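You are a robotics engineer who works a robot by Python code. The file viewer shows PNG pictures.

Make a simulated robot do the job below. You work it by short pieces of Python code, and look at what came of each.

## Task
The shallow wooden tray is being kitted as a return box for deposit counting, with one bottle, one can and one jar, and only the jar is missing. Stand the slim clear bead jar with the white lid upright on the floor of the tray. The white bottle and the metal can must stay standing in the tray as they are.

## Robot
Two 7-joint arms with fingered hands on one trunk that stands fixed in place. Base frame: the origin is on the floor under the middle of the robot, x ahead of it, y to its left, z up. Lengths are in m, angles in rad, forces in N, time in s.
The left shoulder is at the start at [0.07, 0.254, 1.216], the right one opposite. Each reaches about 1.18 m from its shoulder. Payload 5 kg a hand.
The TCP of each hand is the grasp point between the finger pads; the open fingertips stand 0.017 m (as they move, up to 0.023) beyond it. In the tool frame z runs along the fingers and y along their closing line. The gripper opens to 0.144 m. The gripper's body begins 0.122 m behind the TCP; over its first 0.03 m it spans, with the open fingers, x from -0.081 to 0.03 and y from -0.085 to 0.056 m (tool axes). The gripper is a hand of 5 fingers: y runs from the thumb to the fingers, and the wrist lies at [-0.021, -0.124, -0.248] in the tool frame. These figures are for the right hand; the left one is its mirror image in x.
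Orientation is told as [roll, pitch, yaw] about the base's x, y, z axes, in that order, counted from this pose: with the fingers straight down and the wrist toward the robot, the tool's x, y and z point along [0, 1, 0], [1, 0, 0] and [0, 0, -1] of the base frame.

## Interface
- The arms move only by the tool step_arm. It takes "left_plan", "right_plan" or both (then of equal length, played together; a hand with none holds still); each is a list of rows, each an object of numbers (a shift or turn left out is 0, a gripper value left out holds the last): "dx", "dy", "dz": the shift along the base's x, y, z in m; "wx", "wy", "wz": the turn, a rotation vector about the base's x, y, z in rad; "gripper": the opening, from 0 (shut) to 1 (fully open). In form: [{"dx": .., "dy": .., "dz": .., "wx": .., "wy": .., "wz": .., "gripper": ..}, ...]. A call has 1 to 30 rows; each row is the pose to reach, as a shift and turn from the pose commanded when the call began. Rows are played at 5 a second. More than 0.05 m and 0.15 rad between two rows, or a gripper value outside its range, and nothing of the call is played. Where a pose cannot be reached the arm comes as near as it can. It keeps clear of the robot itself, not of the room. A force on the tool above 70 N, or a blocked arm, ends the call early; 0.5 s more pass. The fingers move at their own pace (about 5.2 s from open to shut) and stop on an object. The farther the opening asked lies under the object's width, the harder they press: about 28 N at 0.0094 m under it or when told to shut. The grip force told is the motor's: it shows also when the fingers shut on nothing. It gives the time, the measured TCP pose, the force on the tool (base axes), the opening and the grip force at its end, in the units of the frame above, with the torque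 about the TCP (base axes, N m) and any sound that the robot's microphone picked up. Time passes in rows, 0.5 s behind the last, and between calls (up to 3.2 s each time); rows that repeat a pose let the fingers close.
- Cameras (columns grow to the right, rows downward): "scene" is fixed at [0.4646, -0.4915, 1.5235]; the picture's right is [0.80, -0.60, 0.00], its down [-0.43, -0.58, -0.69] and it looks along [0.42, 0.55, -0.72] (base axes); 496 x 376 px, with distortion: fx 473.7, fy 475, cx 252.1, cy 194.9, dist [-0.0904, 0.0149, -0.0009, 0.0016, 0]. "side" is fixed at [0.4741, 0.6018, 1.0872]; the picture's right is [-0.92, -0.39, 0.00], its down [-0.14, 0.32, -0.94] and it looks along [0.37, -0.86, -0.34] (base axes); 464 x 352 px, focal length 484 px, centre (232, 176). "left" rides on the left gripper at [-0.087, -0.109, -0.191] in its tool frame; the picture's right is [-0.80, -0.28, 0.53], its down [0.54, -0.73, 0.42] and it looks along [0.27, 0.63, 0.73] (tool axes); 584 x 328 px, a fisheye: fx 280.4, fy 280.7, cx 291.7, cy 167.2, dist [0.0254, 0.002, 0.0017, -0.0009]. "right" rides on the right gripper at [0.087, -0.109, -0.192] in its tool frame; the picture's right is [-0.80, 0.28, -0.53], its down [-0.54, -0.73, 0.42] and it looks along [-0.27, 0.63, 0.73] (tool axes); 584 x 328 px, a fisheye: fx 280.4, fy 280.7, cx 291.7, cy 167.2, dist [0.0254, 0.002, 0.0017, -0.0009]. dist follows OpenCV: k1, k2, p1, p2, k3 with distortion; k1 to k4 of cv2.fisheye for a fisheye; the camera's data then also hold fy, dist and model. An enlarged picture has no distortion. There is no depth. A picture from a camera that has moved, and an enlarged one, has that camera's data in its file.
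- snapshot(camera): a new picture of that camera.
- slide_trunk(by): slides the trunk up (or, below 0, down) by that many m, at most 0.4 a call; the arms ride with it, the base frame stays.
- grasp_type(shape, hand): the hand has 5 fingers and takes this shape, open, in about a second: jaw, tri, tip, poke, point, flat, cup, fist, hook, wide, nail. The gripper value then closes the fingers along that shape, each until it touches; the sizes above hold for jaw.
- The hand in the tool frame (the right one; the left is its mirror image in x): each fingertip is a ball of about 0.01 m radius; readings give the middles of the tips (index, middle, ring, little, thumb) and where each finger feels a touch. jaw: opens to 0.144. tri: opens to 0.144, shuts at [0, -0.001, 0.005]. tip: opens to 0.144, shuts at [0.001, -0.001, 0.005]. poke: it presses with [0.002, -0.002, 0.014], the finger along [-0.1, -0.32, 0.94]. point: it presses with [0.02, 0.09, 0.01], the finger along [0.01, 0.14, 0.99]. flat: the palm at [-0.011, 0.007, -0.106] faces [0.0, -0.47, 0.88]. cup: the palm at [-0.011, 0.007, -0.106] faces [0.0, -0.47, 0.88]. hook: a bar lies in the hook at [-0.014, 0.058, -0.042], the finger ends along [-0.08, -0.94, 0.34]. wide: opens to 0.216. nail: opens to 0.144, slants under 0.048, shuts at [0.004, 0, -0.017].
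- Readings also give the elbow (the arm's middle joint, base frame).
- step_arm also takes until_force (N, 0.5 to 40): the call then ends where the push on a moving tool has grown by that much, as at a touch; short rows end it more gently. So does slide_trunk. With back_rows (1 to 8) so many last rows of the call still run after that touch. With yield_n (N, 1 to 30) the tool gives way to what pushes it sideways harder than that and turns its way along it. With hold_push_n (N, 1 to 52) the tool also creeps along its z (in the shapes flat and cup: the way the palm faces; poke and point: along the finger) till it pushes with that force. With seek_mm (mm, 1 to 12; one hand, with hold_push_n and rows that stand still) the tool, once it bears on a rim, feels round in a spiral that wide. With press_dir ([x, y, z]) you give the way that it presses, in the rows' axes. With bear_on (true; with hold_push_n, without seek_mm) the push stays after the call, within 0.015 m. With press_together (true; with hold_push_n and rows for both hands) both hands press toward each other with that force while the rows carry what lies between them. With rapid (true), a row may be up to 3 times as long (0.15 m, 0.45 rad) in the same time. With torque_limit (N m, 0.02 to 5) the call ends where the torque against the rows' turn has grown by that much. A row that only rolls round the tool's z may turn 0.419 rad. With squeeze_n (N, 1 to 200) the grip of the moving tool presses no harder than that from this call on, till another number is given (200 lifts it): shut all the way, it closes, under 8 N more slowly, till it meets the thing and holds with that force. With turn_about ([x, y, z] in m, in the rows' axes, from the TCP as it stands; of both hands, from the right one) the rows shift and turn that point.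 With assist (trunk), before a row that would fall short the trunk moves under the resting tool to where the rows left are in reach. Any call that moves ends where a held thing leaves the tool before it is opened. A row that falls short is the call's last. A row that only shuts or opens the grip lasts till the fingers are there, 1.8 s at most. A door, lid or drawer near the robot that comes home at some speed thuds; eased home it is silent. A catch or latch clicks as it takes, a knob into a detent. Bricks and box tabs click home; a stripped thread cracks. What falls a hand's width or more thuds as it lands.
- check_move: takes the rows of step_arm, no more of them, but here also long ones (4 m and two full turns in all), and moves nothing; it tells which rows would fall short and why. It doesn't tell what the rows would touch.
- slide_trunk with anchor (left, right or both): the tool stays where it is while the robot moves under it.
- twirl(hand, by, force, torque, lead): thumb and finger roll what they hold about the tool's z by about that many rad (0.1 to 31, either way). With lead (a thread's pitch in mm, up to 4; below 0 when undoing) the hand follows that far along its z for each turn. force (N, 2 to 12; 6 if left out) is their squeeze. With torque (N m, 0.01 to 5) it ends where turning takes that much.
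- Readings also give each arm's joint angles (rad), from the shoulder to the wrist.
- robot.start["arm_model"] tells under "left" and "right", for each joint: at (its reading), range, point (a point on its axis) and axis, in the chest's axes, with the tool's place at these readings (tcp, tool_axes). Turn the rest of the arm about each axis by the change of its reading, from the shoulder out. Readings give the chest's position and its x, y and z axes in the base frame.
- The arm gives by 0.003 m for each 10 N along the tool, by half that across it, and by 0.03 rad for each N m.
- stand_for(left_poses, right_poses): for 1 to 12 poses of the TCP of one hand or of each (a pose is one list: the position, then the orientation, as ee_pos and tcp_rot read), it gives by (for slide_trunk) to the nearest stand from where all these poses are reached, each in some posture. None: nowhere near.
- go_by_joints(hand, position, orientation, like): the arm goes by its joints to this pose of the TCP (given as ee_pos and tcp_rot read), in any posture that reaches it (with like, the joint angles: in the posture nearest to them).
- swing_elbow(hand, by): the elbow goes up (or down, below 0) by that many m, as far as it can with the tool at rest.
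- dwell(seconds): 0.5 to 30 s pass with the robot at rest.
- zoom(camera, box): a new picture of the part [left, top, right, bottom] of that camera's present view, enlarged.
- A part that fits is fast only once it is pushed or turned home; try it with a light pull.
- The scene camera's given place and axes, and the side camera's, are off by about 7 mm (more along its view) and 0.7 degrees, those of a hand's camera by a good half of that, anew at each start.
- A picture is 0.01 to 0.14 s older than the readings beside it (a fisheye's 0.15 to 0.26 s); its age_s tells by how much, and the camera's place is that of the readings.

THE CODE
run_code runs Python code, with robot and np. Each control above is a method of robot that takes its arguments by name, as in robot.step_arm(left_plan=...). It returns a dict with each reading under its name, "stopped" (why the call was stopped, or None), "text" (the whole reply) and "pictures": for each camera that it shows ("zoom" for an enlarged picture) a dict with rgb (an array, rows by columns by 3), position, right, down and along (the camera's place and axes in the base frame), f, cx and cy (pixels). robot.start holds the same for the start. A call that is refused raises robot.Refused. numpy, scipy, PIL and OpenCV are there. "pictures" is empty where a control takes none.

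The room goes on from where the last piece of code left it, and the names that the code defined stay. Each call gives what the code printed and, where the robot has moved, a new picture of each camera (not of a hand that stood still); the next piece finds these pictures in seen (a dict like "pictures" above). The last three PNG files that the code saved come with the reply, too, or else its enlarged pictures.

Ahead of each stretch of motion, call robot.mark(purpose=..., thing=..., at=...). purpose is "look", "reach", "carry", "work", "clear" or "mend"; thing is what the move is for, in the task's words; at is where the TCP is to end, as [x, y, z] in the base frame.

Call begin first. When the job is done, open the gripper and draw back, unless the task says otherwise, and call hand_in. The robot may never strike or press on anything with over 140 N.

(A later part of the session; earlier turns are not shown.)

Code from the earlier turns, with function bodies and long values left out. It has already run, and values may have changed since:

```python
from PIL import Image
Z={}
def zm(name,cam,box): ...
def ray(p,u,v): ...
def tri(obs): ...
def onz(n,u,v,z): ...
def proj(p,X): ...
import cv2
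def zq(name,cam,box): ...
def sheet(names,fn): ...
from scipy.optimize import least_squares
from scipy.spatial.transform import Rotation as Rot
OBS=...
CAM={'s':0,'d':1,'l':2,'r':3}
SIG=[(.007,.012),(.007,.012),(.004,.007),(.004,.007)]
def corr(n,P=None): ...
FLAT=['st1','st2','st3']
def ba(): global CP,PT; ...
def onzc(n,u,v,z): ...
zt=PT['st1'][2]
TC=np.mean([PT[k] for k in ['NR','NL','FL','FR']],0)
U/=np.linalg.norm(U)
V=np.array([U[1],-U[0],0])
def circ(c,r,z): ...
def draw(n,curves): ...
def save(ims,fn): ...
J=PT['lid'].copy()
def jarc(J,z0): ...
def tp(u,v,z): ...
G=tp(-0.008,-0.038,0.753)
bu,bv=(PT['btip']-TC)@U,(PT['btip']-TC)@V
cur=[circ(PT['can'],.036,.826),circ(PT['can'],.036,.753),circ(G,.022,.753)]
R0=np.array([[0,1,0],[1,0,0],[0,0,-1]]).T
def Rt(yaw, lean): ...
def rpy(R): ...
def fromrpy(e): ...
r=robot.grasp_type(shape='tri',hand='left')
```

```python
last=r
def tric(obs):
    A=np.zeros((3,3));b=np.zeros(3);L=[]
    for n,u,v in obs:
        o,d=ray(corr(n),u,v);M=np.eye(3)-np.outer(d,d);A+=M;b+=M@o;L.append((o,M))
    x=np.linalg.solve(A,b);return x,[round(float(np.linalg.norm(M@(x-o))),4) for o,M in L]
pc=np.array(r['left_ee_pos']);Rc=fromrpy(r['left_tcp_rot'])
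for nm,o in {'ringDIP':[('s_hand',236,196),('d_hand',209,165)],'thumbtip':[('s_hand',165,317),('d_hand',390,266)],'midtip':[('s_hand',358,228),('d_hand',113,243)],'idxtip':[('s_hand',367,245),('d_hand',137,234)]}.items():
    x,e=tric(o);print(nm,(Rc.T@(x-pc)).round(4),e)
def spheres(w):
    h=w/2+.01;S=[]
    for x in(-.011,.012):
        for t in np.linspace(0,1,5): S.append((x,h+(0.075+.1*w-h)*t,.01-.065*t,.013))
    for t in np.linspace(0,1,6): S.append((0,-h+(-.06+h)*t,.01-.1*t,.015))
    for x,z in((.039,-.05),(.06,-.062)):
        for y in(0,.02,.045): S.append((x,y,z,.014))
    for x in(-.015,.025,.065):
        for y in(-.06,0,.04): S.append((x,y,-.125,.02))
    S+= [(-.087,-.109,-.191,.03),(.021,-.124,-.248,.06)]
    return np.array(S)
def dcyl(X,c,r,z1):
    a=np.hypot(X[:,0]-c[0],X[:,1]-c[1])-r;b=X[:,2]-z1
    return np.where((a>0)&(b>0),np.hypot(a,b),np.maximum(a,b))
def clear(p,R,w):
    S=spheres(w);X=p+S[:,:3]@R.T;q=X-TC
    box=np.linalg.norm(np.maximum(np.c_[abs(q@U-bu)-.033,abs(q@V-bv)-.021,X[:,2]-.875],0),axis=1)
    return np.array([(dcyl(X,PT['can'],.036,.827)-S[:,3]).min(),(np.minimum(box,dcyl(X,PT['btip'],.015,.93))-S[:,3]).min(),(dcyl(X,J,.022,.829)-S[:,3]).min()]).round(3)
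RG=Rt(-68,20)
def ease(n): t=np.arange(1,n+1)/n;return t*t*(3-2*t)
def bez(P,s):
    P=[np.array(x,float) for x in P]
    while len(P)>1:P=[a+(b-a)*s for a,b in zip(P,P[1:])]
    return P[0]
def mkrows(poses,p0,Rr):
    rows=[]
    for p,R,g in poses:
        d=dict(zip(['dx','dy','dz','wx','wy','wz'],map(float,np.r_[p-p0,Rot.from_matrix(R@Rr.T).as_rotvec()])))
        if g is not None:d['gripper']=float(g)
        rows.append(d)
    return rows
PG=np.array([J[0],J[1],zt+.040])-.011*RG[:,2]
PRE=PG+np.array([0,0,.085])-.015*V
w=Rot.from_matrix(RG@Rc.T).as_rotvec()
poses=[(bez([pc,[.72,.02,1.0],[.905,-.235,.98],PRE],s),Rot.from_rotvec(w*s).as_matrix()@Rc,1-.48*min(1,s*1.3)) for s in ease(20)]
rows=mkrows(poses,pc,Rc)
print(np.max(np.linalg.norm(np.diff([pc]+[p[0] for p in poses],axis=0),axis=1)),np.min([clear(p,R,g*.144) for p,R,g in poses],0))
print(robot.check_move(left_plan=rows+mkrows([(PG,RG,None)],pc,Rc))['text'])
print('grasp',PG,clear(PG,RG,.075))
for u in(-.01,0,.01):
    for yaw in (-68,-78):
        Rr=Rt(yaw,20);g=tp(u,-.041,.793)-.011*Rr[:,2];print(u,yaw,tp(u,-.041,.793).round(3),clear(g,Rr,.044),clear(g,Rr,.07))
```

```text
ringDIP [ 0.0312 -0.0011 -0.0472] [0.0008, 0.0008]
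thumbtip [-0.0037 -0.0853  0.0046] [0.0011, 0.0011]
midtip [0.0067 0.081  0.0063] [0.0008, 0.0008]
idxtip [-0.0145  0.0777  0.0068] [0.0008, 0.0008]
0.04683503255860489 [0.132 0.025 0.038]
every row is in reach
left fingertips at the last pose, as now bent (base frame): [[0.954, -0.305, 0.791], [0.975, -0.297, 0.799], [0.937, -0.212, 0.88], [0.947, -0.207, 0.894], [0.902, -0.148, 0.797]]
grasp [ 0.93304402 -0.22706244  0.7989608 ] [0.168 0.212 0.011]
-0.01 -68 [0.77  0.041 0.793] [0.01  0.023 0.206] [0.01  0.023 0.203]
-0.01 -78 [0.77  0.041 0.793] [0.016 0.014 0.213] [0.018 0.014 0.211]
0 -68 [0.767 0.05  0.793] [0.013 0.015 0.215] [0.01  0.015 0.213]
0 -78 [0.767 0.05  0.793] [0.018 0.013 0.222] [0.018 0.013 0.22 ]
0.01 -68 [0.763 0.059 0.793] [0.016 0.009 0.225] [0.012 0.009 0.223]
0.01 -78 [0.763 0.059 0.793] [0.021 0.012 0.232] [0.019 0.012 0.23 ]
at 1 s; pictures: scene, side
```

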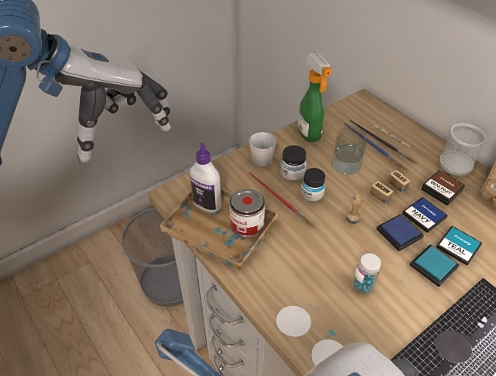

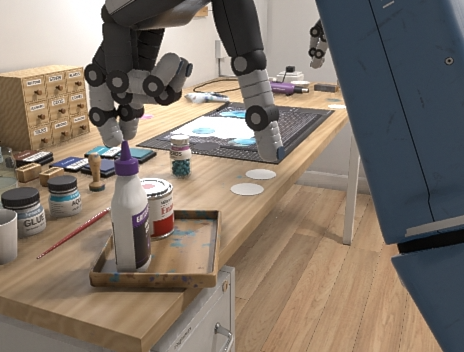

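```python
RG=Rt(-74,20);OFF=np.array([.002,.003,.001])
PG=np.array([J[0],J[1],zt+.040])+OFF-.011*RG[:,2]
PRE=PG+np.array([0,0,.08])-.015*V
w=Rot.from_matrix(RG@Rc.T).as_rotvec()
poses=[(bez([pc,[.71,.02,1.0],[.905,-.235,.98],PRE],s),Rot.from_rotvec(w*s).as_matrix()@Rc,1-.48*min(1,s*1.3)) for s in ease(21)]
rows=mkrows(poses,pc,Rc)
ck=robot.check_move(left_plan=rows+mkrows([(PG,RG,None)],pc,Rc))['text'];print(ck,np.min([clear(p,R,g*.144) for p,R,g in poses],0))
def show(r):
    print({k:v for k,v in r.items() if k.startswith('left') or k in('stopped','t')});print([l for l in r['text'].split('\n') if not l.startswith(('left_','right_','t:','chest axes'))])
if ck.startswith('every'):
    robot.mark(purpose='reach',thing='slim clear bead jar with the white lid',at=PG.tolist())
    r=robot.step_arm(left_plan=rows);show(r);print(PRE,rpy(RG))
    zq('s_pre','scene',[310,180,440,310]);zq('d_pre','side',[125,70,245,190]);zq('r_pre','right',[160,0,290,110])
    def tips(r): return np.array(r['left_ee_pos'])+np.array(r['left_fingertips'])@fromrpy(r['left_tcp_rot']).T
    def ball(n,c,rad=.01):
        p=corr(n);d=c-p['position'];d/=np.linalg.norm(d);a=np.cross(d,[0,0,1.]);a/=np.linalg.norm(a);b=np.cross(d,a)
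        return [c+rad*(np.cos(t)*a+np.sin(t)*b) for t in np.linspace(0,6.29,40)]
    save([draw(n,jarc(J,zt)+[ball(n,c) for c in tips(r)[[0,1,4]]]) for n in ['s_pre','d_pre','r_pre']],'pre.png')
```

```text
every row is in reach
left fingertips at the last pose, as now bent (base frame): [[0.947, -0.303, 0.792], [0.969, -0.298, 0.8], [0.94, -0.209, 0.881], [0.951, -0.205, 0.895], [0.912, -0.142, 0.798]] [0.133 0.025 0.035]
{'stopped': None, 't': 6.4, 'left_ee_pos': [0.921, -0.2284, 0.8818], 'left_tcp_rot': [0.344, -0.003, -1.293], 'left_force': [-0.9, 0.0, 0.7], 'left_moment': [0.0, 0.0, -0.02], 'left_grip_width': 0.0745, 'left_finger_force': 0.1, 'left_shape': 'tri', 'left_fingertips': [[-0.0117, 0.0467, 0.006], [0.0119, 0.047, 0.0047], [0.0343, -0.0108, -0.0787], [0.0528, -0.0121, -0.0878], [0.0, -0.0482, 0.0038]], 'left_joint angles': [1.316, -0.056, -1.271, 0.894, 1.152, -0.92, -0.508], 'left_elbow': [0.5215, 0.1943, 1.1102], "left joints allow a turn about the tool's z of": [0.349, -1.745]}
["left joints allow a turn about the tool's z of: [0.349, -1.745]", 'trunk travel left (down, up): [-0.314, 0.626]', 'chest position: [0.0056, -0.0031, 1.216]']
[ 0.92106701 -0.22945298  0.8799608 ] [ 3.49065850e-01 -2.22044605e-16 -1.29154365e+00]
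at 6 s; pictures: scene, left, side, pre.png
```

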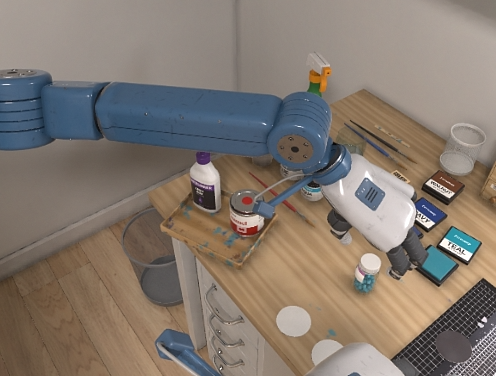

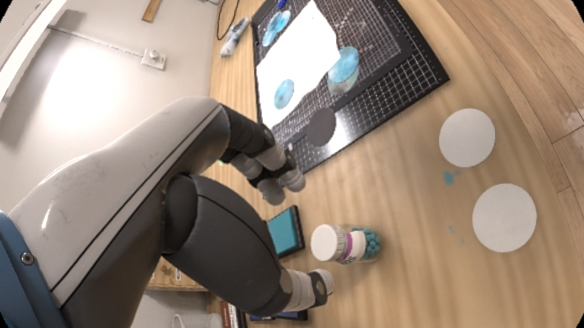

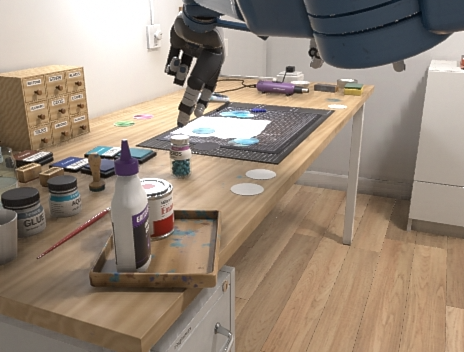

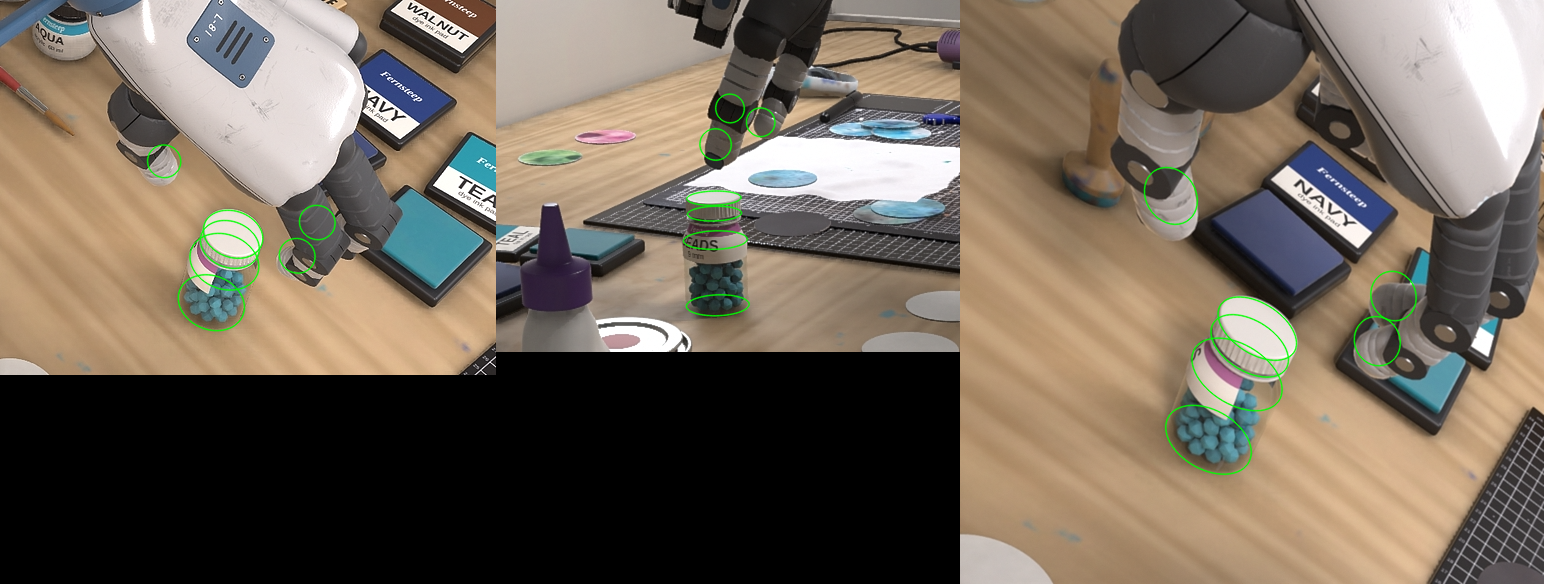

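```python
r_pre=r
zq('l2_jar','left',[260,150,400,300]);zq('l2_disc','left',[425,95,550,260])
save([draw('l2_jar',jarc(J,zt)+[ball('l2_jar',c) for c in tips(r)[[0,1,4]]]),Z['l2_jar']['rgb'],Z['l2_disc']['rgb']],'l2.png')
def ells(n,smax=45,vmin=120):
    hsv=cv2.cvtColor(Z[n]['rgb'],cv2.COLOR_RGB2HSV)
    m=cv2.morphologyEx(((hsv[...,1]<smax)&(hsv[...,2]>vmin)).astype(np.uint8),cv2.MORPH_OPEN,np.ones((3,3)))
    for c in cv2.findContours(m,cv2.RETR_EXTERNAL,cv2.CHAIN_APPROX_NONE)[0]:
        if cv2.contourArea(c)>1500:
            P=np.array([onzc(n,u,v,zt+.001) for u,v in c[:,0]]);e=cv2.fitEllipse((P[:,:2]*1000).astype(np.float32))
            print(n,cv2.contourArea(c),e,proj(corr(n),[e[0][0]/1000,e[0][1]/1000,zt+.001]))
for n in ['l2_disc','l_disc','r_disc']:ells(n)
```

```text
l2_disc 48858.5 ((782.65625, -199.01583862304688), (62.542686462402344, 62.72096252441406), 50.554622650146484) (np.float64(301.00605355108206), np.float64(406.7818749932092))
l2_disc 26864.5 ((787.6248779296875, -288.5442199707031), (62.374996185302734, 62.59808349609375), 108.52890014648438) (np.float64(146.5624852500335), np.float64(167.5008471071775))
l_disc 15969.0 ((781.70263671875, -201.52159118652344), (62.30915069580078, 62.64280700683594), 148.2163848876953) (np.float64(153.78447118005442), np.float64(377.46010361368775))
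l_disc 19401.0 ((786.5106811523438, -291.39007568359375), (62.31388854980469, 62.84189987182617), 138.400146484375) (np.float64(363.95510773780893), np.float64(241.1772657575114))
l_disc 1909.5 ((934.7718505859375, -372.05804443359375), (13.53625202178955, 58.86128234863281), 87.72665405273438) (np.float64(208.69683006439948), np.float64(46.19940319391537))
r_disc 22003.5 ((786.886474609375, -292.3098449707031), (62.60511779785156, 62.897438049316406), 138.16134643554688) (np.float64(448.28227091520745), np.float64(384.2488010885378))
r_disc 26467.0 ((781.52783203125, -202.69845581054688), (62.71992111206055, 62.97195816040039), 161.3761444091797) (np.float64(201.44640724959004), np.float64(244.92004048362776))
at 6 s; pictures: l2.png
```

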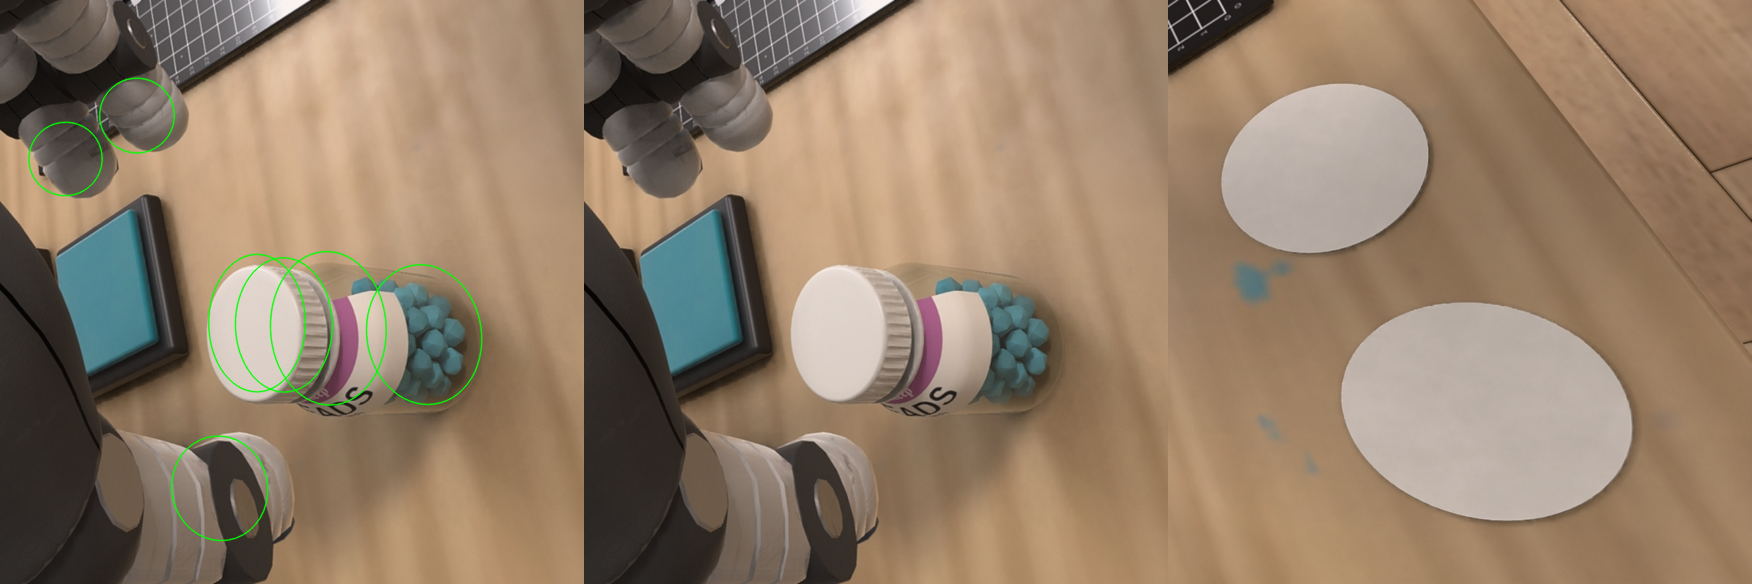

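```python
OBS['lid'].append(('l2_jar',253,333.5))
OBS['disc1']=[('s_disc',159.9,136.7),('d_disc',185.5,228.2),('l_disc',153.8,377.5),('r_disc',201.4,244.9),('l2_disc',301,406.8)]
OBS['disc2']=[('d_disc',265.5,140.7),('l_disc',364,241.2),('r_disc',448.3,384.2),('l2_disc',146.6,167.5)]
OBS['st1'].append(('l2_disc',83,281));OBS['st2'].append(('l2_disc',101,427))
ba()
J=PT['lid'].copy();zt=PT['st1'][2]
save([draw(n,jarc(J,zt)+[ball(n,c) for c in tips(r)[[0,1,4]]]) for n in ['s_pre','d_pre','r_pre','l2_jar']],'pre.png')
```

```text
[[ 0.0002  0.0022 -0.0026  0.0003  0.0034 -0.0065]
 [ 0.0043  0.0005  0.0016  0.0034 -0.0015 -0.    ]
 [-0.0014 -0.0037  0.0037 -0.0039  0.006   0.0047]
 [-0.0024 -0.0025 -0.001   0.0071  0.0019 -0.0018]]
lid [ 0.939  -0.2243  0.8293] [0.3, 0.3, 0.3, 0.6, 0.2]
can [0.8519 0.032  0.827 ] [0.8, 0.7, 0.3, 1.1]
btip [0.813  0.1281 0.9296] [0.8, 0.3, 0.6]
NR [ 0.7731 -0.0517  0.7665] [0.9, 1.0, 3.5, 0.4]
NL [0.6972 0.127  0.7673] [0.3, 0.8, 1.7, 0.6]
FL [0.8418 0.1839 0.7671] [0.2, 0.4]
FR [0.9143 0.0079 0.7667] [0.3, 0.4]
disc1 [ 0.784  -0.2009  0.7494] [0.0, 0.3, 0.2, 0.3, 0.2]
disc2 [ 0.7891 -0.2907  0.7495] [0.2, 0.2, 0.2, 0.2]
st1 [ 0.824  -0.2601  0.7486] [0.2, 0.2, 0.3, 0.3, 0.4]
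st2 [ 0.8377 -0.209   0.7486] [0.3, 0.5, 0.2, 0.2, 0.3]
st3 [ 1.0093 -0.2613  0.7486] [0.3, 0.3, 0.5]
knob [ 1.3238 -0.2527  0.7726] [0.3, 0.3, 0.1]
navyc [ 1.1468 -0.2122  0.7602] [0.4, 1.9, 1.7]
navyd [ 1.1467 -0.1497  0.7585] [0.5, 0.3, 0.2]
walc [ 1.2435 -0.1886  0.772 ] [0.8, 1.1, 0.3]
at 6 s; pictures: none, as the robot has not moved
```

```python
TC=np.mean([PT[k] for k in ['NR','NL','FL','FR']],0)
PG=np.array([J[0]+.001,J[1]-.0005,zt+.0415])-.005*RG[:,2]
robot.mark(purpose='reach',thing='slim clear bead jar with the white lid',at=PG.tolist())
poses=[(PRE+(PG-PRE)*s,RG,.52-.07*max(0,(s-.5)*2)) for s in ease(8)]
r=robot.step_arm(left_plan=mkrows(poses,PRE,RG));show(r)
if r['stopped'] is None and np.linalg.norm(r['left_force'])<4:
    r=robot.step_arm(left_plan=[{'gripper':0.0}]*3,squeeze_n=10);show(r)
zq('s_g','scene',[310,200,440,330]);zq('d_g','side',[135,100,230,190]);zq('r_g','right',[165,15,270,110]);zq('l_g','left',[240,130,390,300])
save([draw(n,jarc(J,zt)) for n in ['d_g','r_g','l_g']],'g.png')
```

```text
{'stopped': None, 't': 8.4, 'left_ee_pos': [0.9378, -0.225, 0.7949], 'left_tcp_rot': [0.344, -0.001, -1.293], 'left_force': [-0.3, 0.7, -0.1], 'left_moment': [0.01, 0.02, 0.02], 'left_grip_width': 0.065, 'left_finger_force': 0.0, 'left_shape': 'tri', 'left_fingertips': [[-0.0111, 0.0436, 0.0063], [0.0122, 0.0425, 0.0051], [0.0343, -0.0108, -0.0787], [0.0528, -0.0121, -0.0878], [0.0004, -0.043, 0.0042]], 'left_joint angles': [1.309, -0.11, -1.464, 0.698, 1.358, -0.733, -0.628], 'left_elbow': [0.5181, 0.1686, 1.099], "left joints allow a turn about the tool's z of": [0.175, -1.745]}
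["left joints allow a turn about the tool's z of: [0.175, -1.745]", 'trunk travel left (down, up): [-0.314, 0.626]', 'chest position: [0.0057, -0.0032, 1.2159]']
{'stopped': None, 't': 10.9, 'left_ee_pos': [0.9378, -0.2251, 0.7949], 'left_tcp_rot': [0.344, -0.001, -1.293], 'left_force': [-0.7, -1.0, -0.9], 'left_mean force': [0.04, -0.13, 0.15], 'left_moment': [-0.02, 0.01, 0.02], 'left_grip_width': 0.0371, 'left_finger_force': 8.5, 'left_shape': 'tri', 'left_fingertips': [[-0.0126, 0.0271, 0.0057], [0.0132, 0.0285, 0.0049], [0.0361, -0.0083, -0.0907], [0.052, -0.0082, -0.0988], [0.0, -0.0301, 0.0044]], 'left_touch': [[-0.0097, 0.0211, 0.0067], [0.0114, 0.0199, 0.0042], None, None, [-0.0009, -0.0211, 0.0044]], 'left_joint angles': [1.309, -0.11, -1.464, 0.7, 1.358, -0.733, -0.628], 'left_elbow': [0.5181, 0.1686, 1.099], "left joints allow a turn about the tool's z of": [0.175, -1.745]}
["left joints allow a turn about the tool's z of: [0.175, -1.745]", 'trunk travel left (down, up): [-0.314, 0.626]', 'chest position: [0.0057, -0.0033, 1.2159]']
at 11 s; pictures: scene, left, side, g.png
```

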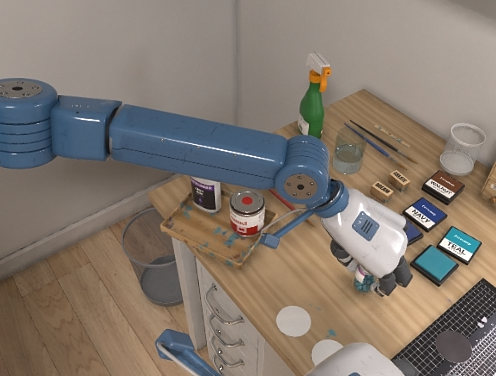

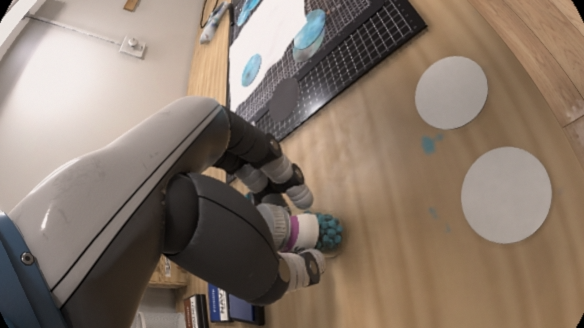

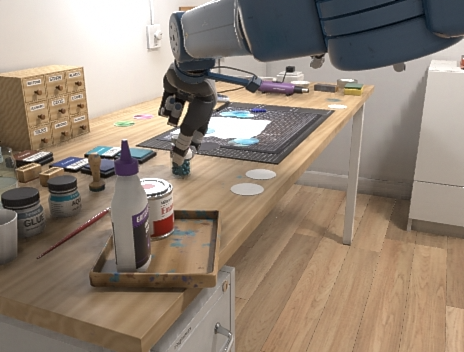

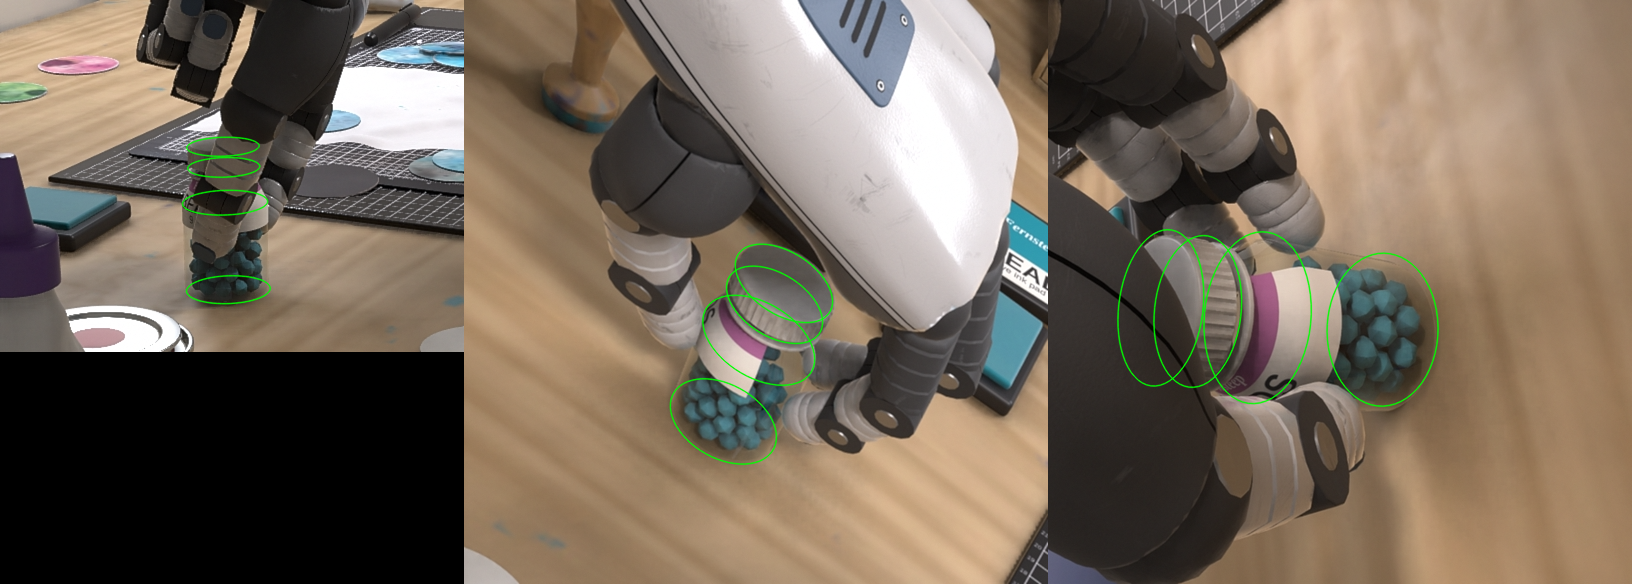

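```python
r_g=r
G=tp(-0.003,-0.040,0.753)
PL=PG+np.array([G[0]-J[0],G[1]-J[1],0.004])
HOV=PL+np.array([0,0,.03])
ctrl=[PG,PG+[0,0,.13],np.array([.80,-.15,.93]),HOV+[0,0,.12]-.02*V,HOV]
poses=[(bez(ctrl,s),RG,None) for s in ease(22)]
P=np.array([p[0] for p in poses]);JB=P-PG+np.array([J[0],J[1],zt])
dj=dcyl(JB,PT['can'],.036+.022,.827)
print(G,PL,np.linalg.norm(np.diff(P,axis=0),axis=1).max(),np.min([clear(p,RG,.04)[:2] for p in P],0),dj.min())
rows=mkrows(poses,PG,RG);ck=robot.check_move(left_plan=rows+mkrows([(PL,RG,None)],PG,RG))['text'];print(ck)
if ck.startswith('every') and dj.min()>.02 and np.min([clear(p,RG,.04)[:2] for p in P])>.01:
    robot.mark(purpose='carry',thing='slim clear bead jar with the white lid',at=PL.tolist())
    r=robot.step_arm(left_plan=rows);show(r)
    Jn=J+np.array(r['left_ee_pos'])-np.array(r_g['left_ee_pos'])
    zq('s_h','scene',[150,135,290,275]);zq('d_h','side',[95,120,255,300]);zq('r_h','right',[0,0,110,100]);zq('l_h','left',[240,130,430,320])
    save([draw(n,jarc(Jn,Jn[2]-.0807)+[circ(G,.022,.753)]) for n in ['d_h','r_h','l_h']],'h.png')
```

```text
[0.77083343 0.04863526 0.753     ] [0.77018958 0.04766389 0.79881502] 0.033049293566102235 [0.011 0.028] 0.024797521571517406
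every row is in reach
left fingertips at the last pose, as now bent (base frame): [[0.767, 0.02, 0.79], [0.791, 0.026, 0.8], [0.77, 0.057, 0.898], [0.782, 0.061, 0.911], [0.763, 0.078, 0.796]]
{'stopped': None, 't': 15.8, 'left_ee_pos': [0.7676, 0.0493, 0.8309], 'left_tcp_rot': [0.344, -0.001, -1.293], 'left_force': [-0.6, 0.6, -0.7], 'left_moment': [-0.01, -0.04, -0.02], 'left_grip_width': 0.0354, 'left_finger_force': 10.1, 'left_shape': 'tri', 'left_fingertips': [[-0.0119, 0.0269, 0.0059], [0.0117, 0.0269, 0.0045], [0.0346, -0.0061, -0.0922], [0.0533, -0.0075, -0.1003], [0.0, -0.0301, 0.0044]], 'left_touch': [[-0.008, 0.02, 0.0072], [0.0091, 0.0196, 0.0048], None, None, [-0.0012, -0.0212, 0.0042]], 'left_joint angles': [1.323, 0.681, -1.548, 1.78, 1.129, -0.782, -0.202], 'left_elbow': [0.4426, 0.5202, 1.1204], "left joints allow a turn about the tool's z of": [2.967, -2.094]}
["left joints allow a turn about the tool's z of: [2.967, -2.094]", 'trunk travel left (down, up): [-0.314, 0.626]', 'chest position: [0.0061, -0.0023, 1.2143]']
at 16 s; pictures: scene, left, side, h.png
```

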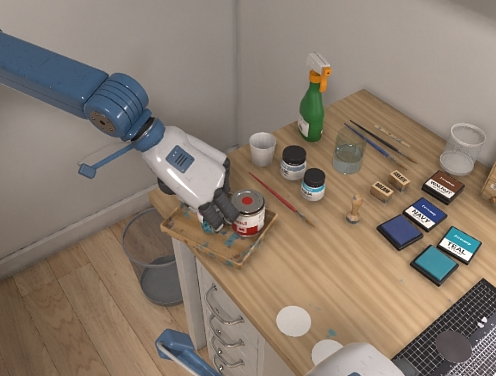

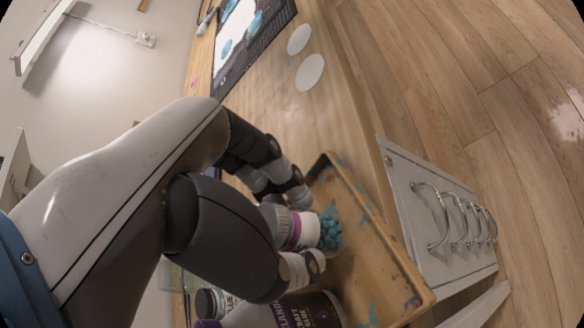

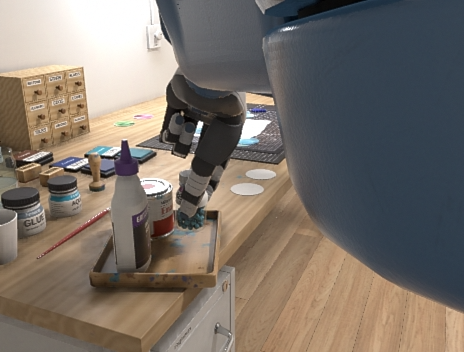

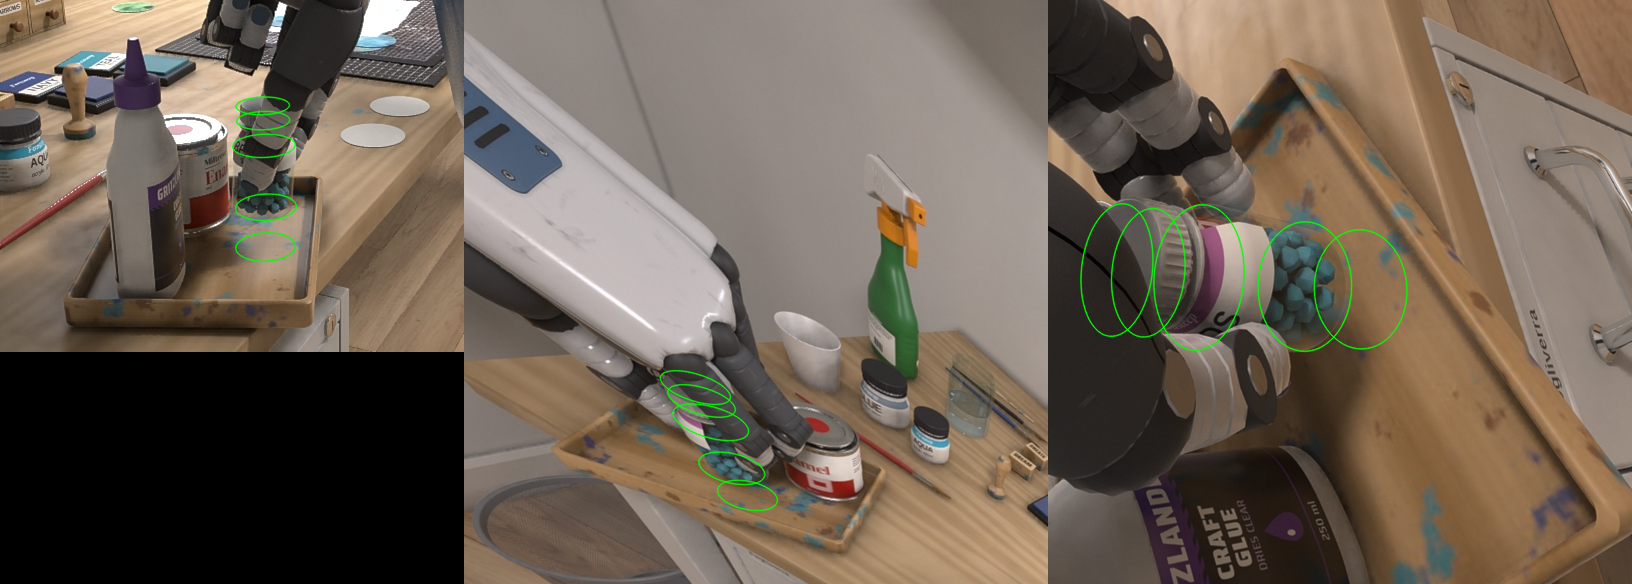

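```python
robot.mark(purpose='carry',thing='slim clear bead jar with the white lid',at=PL.tolist())
dz=[.005,.010,.015,.019,.023,.026,.028,.0295,.031,.032,.033,.034,.035,.036]
r=robot.step_arm(left_plan=[{'dz':-d} for d in dz],until_force=2.5);show(r)
Jn=J+np.array(r['left_ee_pos'])-np.array(r_g['left_ee_pos']);print(Jn,Jn[2]-.0807)
zq('d_h','side',[135,160,235,280]);zq('r_h','right',[0,0,110,100]);zq('l_h','left',[240,130,430,320])
save([draw(n,jarc(Jn,Jn[2]-.0807)) for n in ['d_h','r_h','l_h']],'h.png')
```

```text
{'stopped': "stopped in row 11 (left hand): the force on the tool changed by as much as was asked; the commanded pose now lies on the row's line, as far along as the tool got", 't': 18.4, 'left_ee_pos': [0.7681, 0.0491, 0.8009], 'left_tcp_rot': [0.344, -0.001, -1.293], 'left_force': [-0.9, 0.2, -1.0], 'left_moment': [0.0, 0.0, 0.02], 'left_grip_width': 0.0354, 'left_finger_force': 10.1, 'left_shape': 'tri', 'left_fingertips': [[-0.0119, 0.0269, 0.0059], [0.0116, 0.0274, 0.005], [0.0346, -0.0061, -0.0922], [0.0533, -0.0075, -0.1003], [0.0, -0.0301, 0.0044]], 'left_touch': [[-0.0074, 0.0207, 0.0068], [0.0089, 0.0187, 0.0042], None, None, [-0.0003, -0.0205, 0.0032]], 'left_joint angles': [1.283, 0.672, -1.555, 1.756, 1.096, -0.754, -0.206], 'left_elbow': [0.4408, 0.5172, 1.1069], "left joints allow a turn about the tool's z of": [2.967, -2.618]}
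["left joints allow a turn about the tool's z of: [2.967, -2.618]", 'trunk travel left (down, up): [-0.313, 0.627]', 'chest position: [0.0061, -0.0023, 1.2142]', "stopped in row 11 (left hand): the force on the tool changed by as much as was asked; the commanded pose now lies on the row's line, as far along as the tool got"]
[0.76929213 0.04989978 0.83531225] 0.7546122483428531
at 18 s; pictures: scene, left, side, h.png
```

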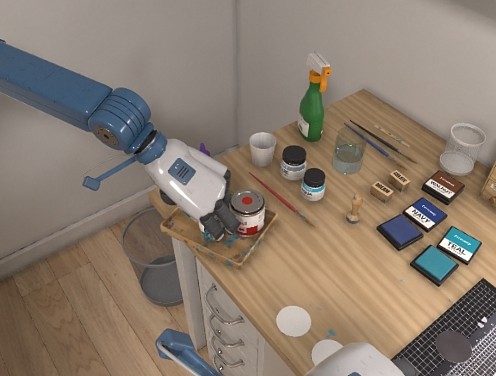

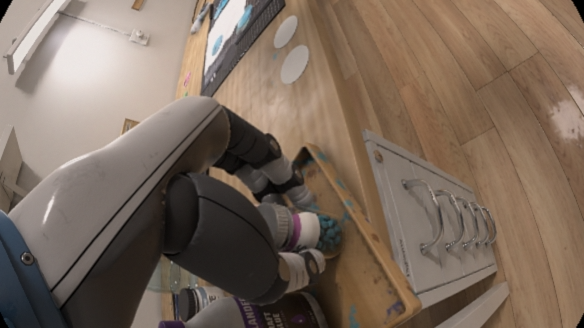

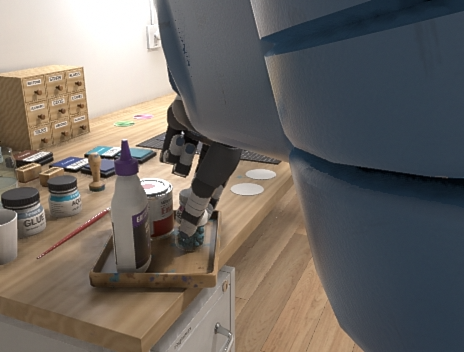

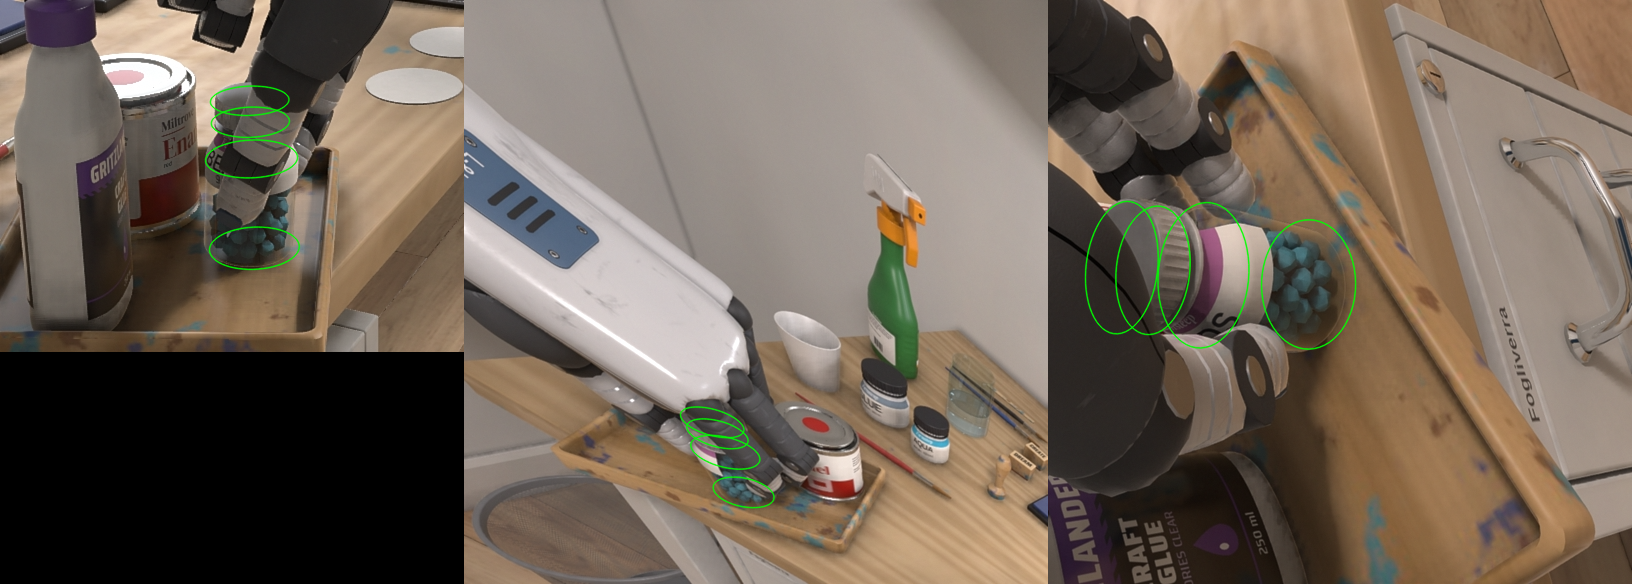

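```python
print('floor stains',tric([('s_tray',291,324),('l_tray',405,225),('l_h',200,124)]),tric([('s_tray',161,248),('l_tray',258,417),('l_h',414,472)]))
for k,v in zip('imrlt',tips(r)): print(k,v.round(4),round(np.hypot(*(v-PT['can'])[:2])-.046,4))
zq('s_c','scene',[190,180,275,255]);zq('d_c','side',[150,185,225,260]);zq('l_c','left',[245,190,350,275]);zq('r_c','right',[35,0,110,70])
save([Z['s_c']['rgb'],Z['d_c']['rgb'],Z['l_c']['rgb'],draw('r_c',[circ(PT['can'],.036,.826)])],'c.png')
```

```text
floor stains (array([ 0.78478681, -0.02206091,  0.75348928]), [0.002, 0.0013, 0.0017]) (array([0.74091276, 0.10662623, 0.74031681]), [0.0067, 0.0087, 0.0079])
i [0.7666 0.0207 0.7914] 0.0401
m [0.7877 0.0262 0.8001] 0.0185
r [0.7678 0.0555 0.8994] 0.0413
l [0.7817 0.0609 0.9133] 0.0299
t [0.7613 0.0784 0.7967] 0.0559
at 18 s; pictures: none, as the robot has not moved
```

View /workdir/runs/start0/c.png

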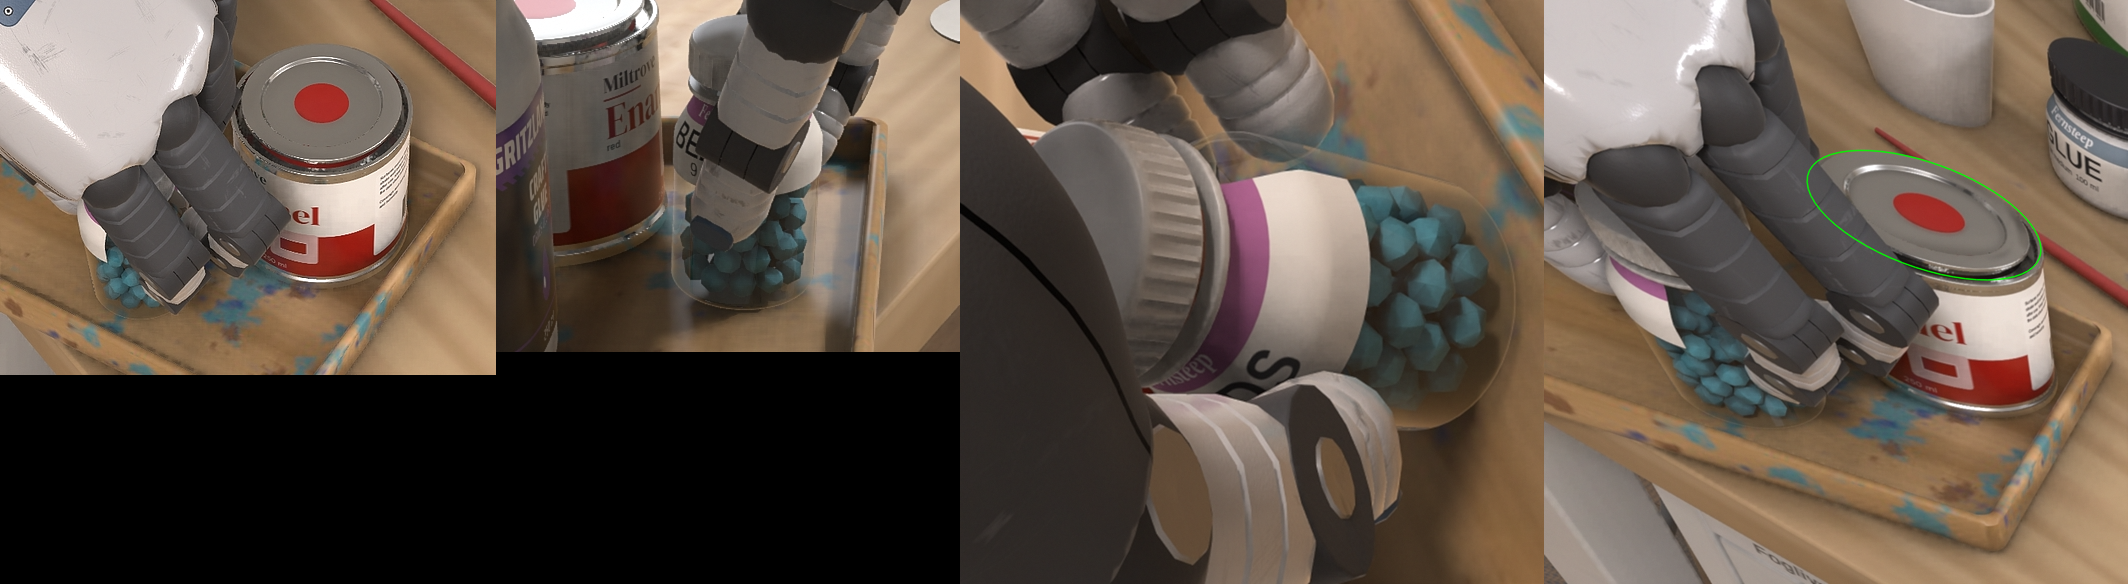

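```python
p0=np.array(r['left_ee_pos']);END=p0+np.array([0,0,.17])-.11*V
robot.mark(purpose='clear',thing='slim clear bead jar with the white lid',at=END.tolist())
r=robot.step_arm(left_plan=[{'gripper':0.45}]);show(r)
if r['stopped'] is None and r['left_grip_width']>.058 and not any(r.get('left_touch') or []):
    poses=[(bez([p0,p0+[0,0,.10]-.025*V,END],s),RG,None) for s in ease(11)]
    r=robot.step_arm(left_plan=mkrows(poses,p0,RG));show(r)
zq('s_e','scene',[150,135,290,275]);zq('d_e','side',[80,125,240,300]);zq('r_e','right',[0,0,110,100])
cur=[circ(PT['can'],.036,.826),circ(PT['btip'],.004,PT['btip'][2]),[PT[k] for k in ['NR','NL','FL','FR','NR']]]
save([draw(n,cur) for n in ['s_e','d_e','r_e']],'e.png')
```

```text
{'stopped': None, 't': 20.3, 'left_ee_pos': [0.7682, 0.0488, 0.8008], 'left_tcp_rot': [0.344, -0.001, -1.293], 'left_force': [0.6, 0.5, 0.2], 'left_mean force': [0.02, -0.09, -0.21], 'left_moment': [0.01, -0.02, 0.01], 'left_grip_width': 0.0637, 'left_finger_force': 0.0, 'left_shape': 'tri', 'left_fingertips': [[-0.0125, 0.0424, 0.006], [0.0121, 0.0416, 0.0054], [0.0348, -0.0104, -0.0799], [0.0517, -0.0116, -0.0876], [0.0004, -0.044, 0.0052]], 'left_joint angles': [1.283, 0.672, -1.555, 1.754, 1.094, -0.752, -0.208], 'left_elbow': [0.4427, 0.5176, 1.1066], "left joints allow a turn about the tool's z of": [2.967, -2.618]}
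["left joints allow a turn about the tool's z of: [2.967, -2.618]", 'trunk travel left (down, up): [-0.313, 0.627]', 'chest position: [0.006, -0.0023, 1.2143]']
{'stopped': None, 't': 23.1, 'left_ee_pos': [0.6687, 0.0065, 0.972], 'left_tcp_rot': [0.346, -0.001, -1.293], 'left_force': [-0.3, 0.1, -0.6], 'left_moment': [0.01, 0.01, -0.01], 'left_grip_width': 0.0637, 'left_finger_force': 0.0, 'left_shape': 'tri', 'left_fingertips': [[-0.0125, 0.0424, 0.006], [0.0121, 0.0416, 0.0054], [0.0348, -0.0104, -0.0799], [0.051, -0.0113, -0.0875], [0.0004, -0.044, 0.0052]], 'left_joint angles': [1.461, 0.695, -1.447, 2.082, 1.134, -1.035, 0.059], 'left_elbow': [0.4497, 0.5296, 1.1755], "left joints allow a turn about the tool's z of": [3.316, -1.571]}
["left joints allow a turn about the tool's z of: [3.316, -1.571]", 'trunk travel left (down, up): [-0.313, 0.627]', 'chest position: [0.0056, -0.0021, 1.2151]']
at 23 s; pictures: scene, left, side, e.png
```

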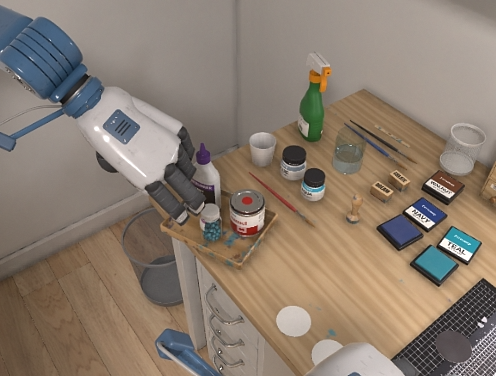

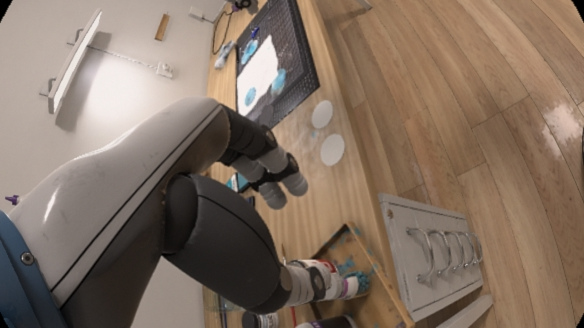

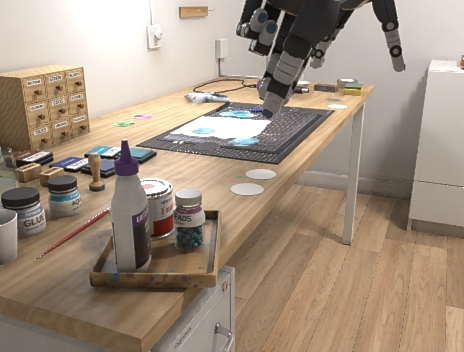

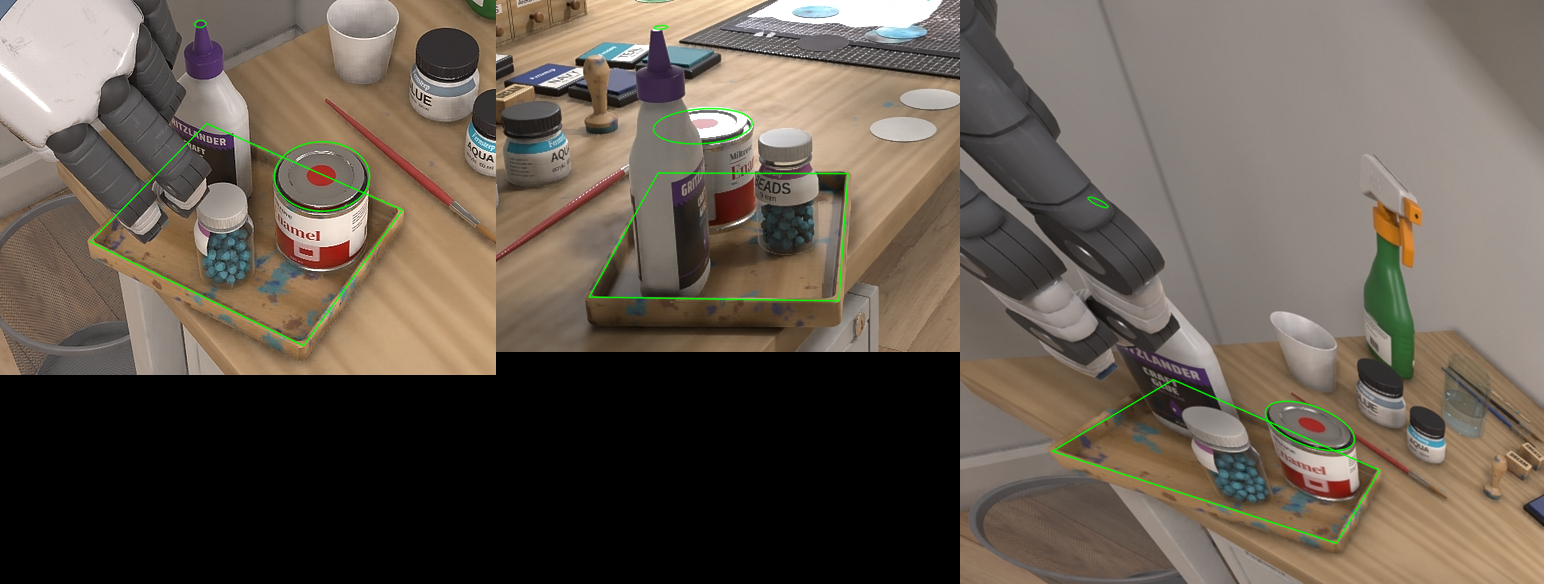

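```python
Jf,e=tric([('s_e',222,203),('d_e',290,137),('r_e',253,421)]);print(Jf,e,Jf[2]-.0807,(Jf-TC)@U,(Jf-TC)@V)
zq('s_f','scene',[180,195,245,250]);zq('d_f','side',[150,182,228,260])
save([draw(n,jarc(Jf,Jf[2]-.0807)) for n in ['s_f','d_f']],'f.png')
```

```text
[0.77260353 0.04829874 0.83469433] [0.0015, 0.0007, 0.0013] 0.753994325168671 -0.0039907440646702605 -0.038495033170543216
at 23 s; pictures: f.png
```

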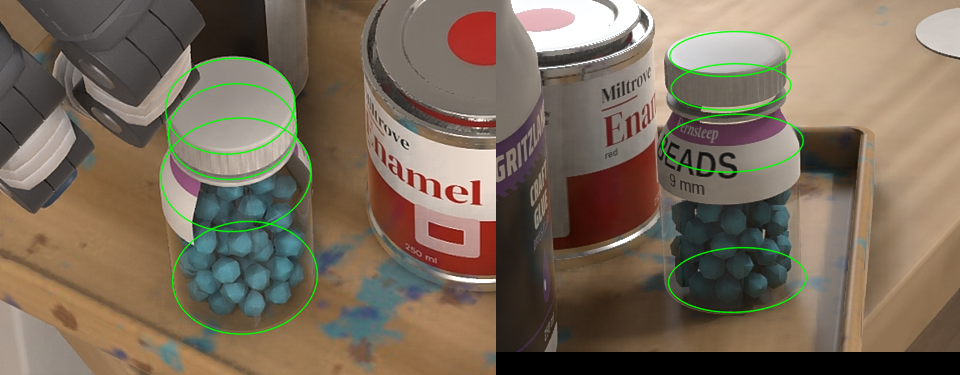

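Request:
hand_in()

```text
Handed in.
```

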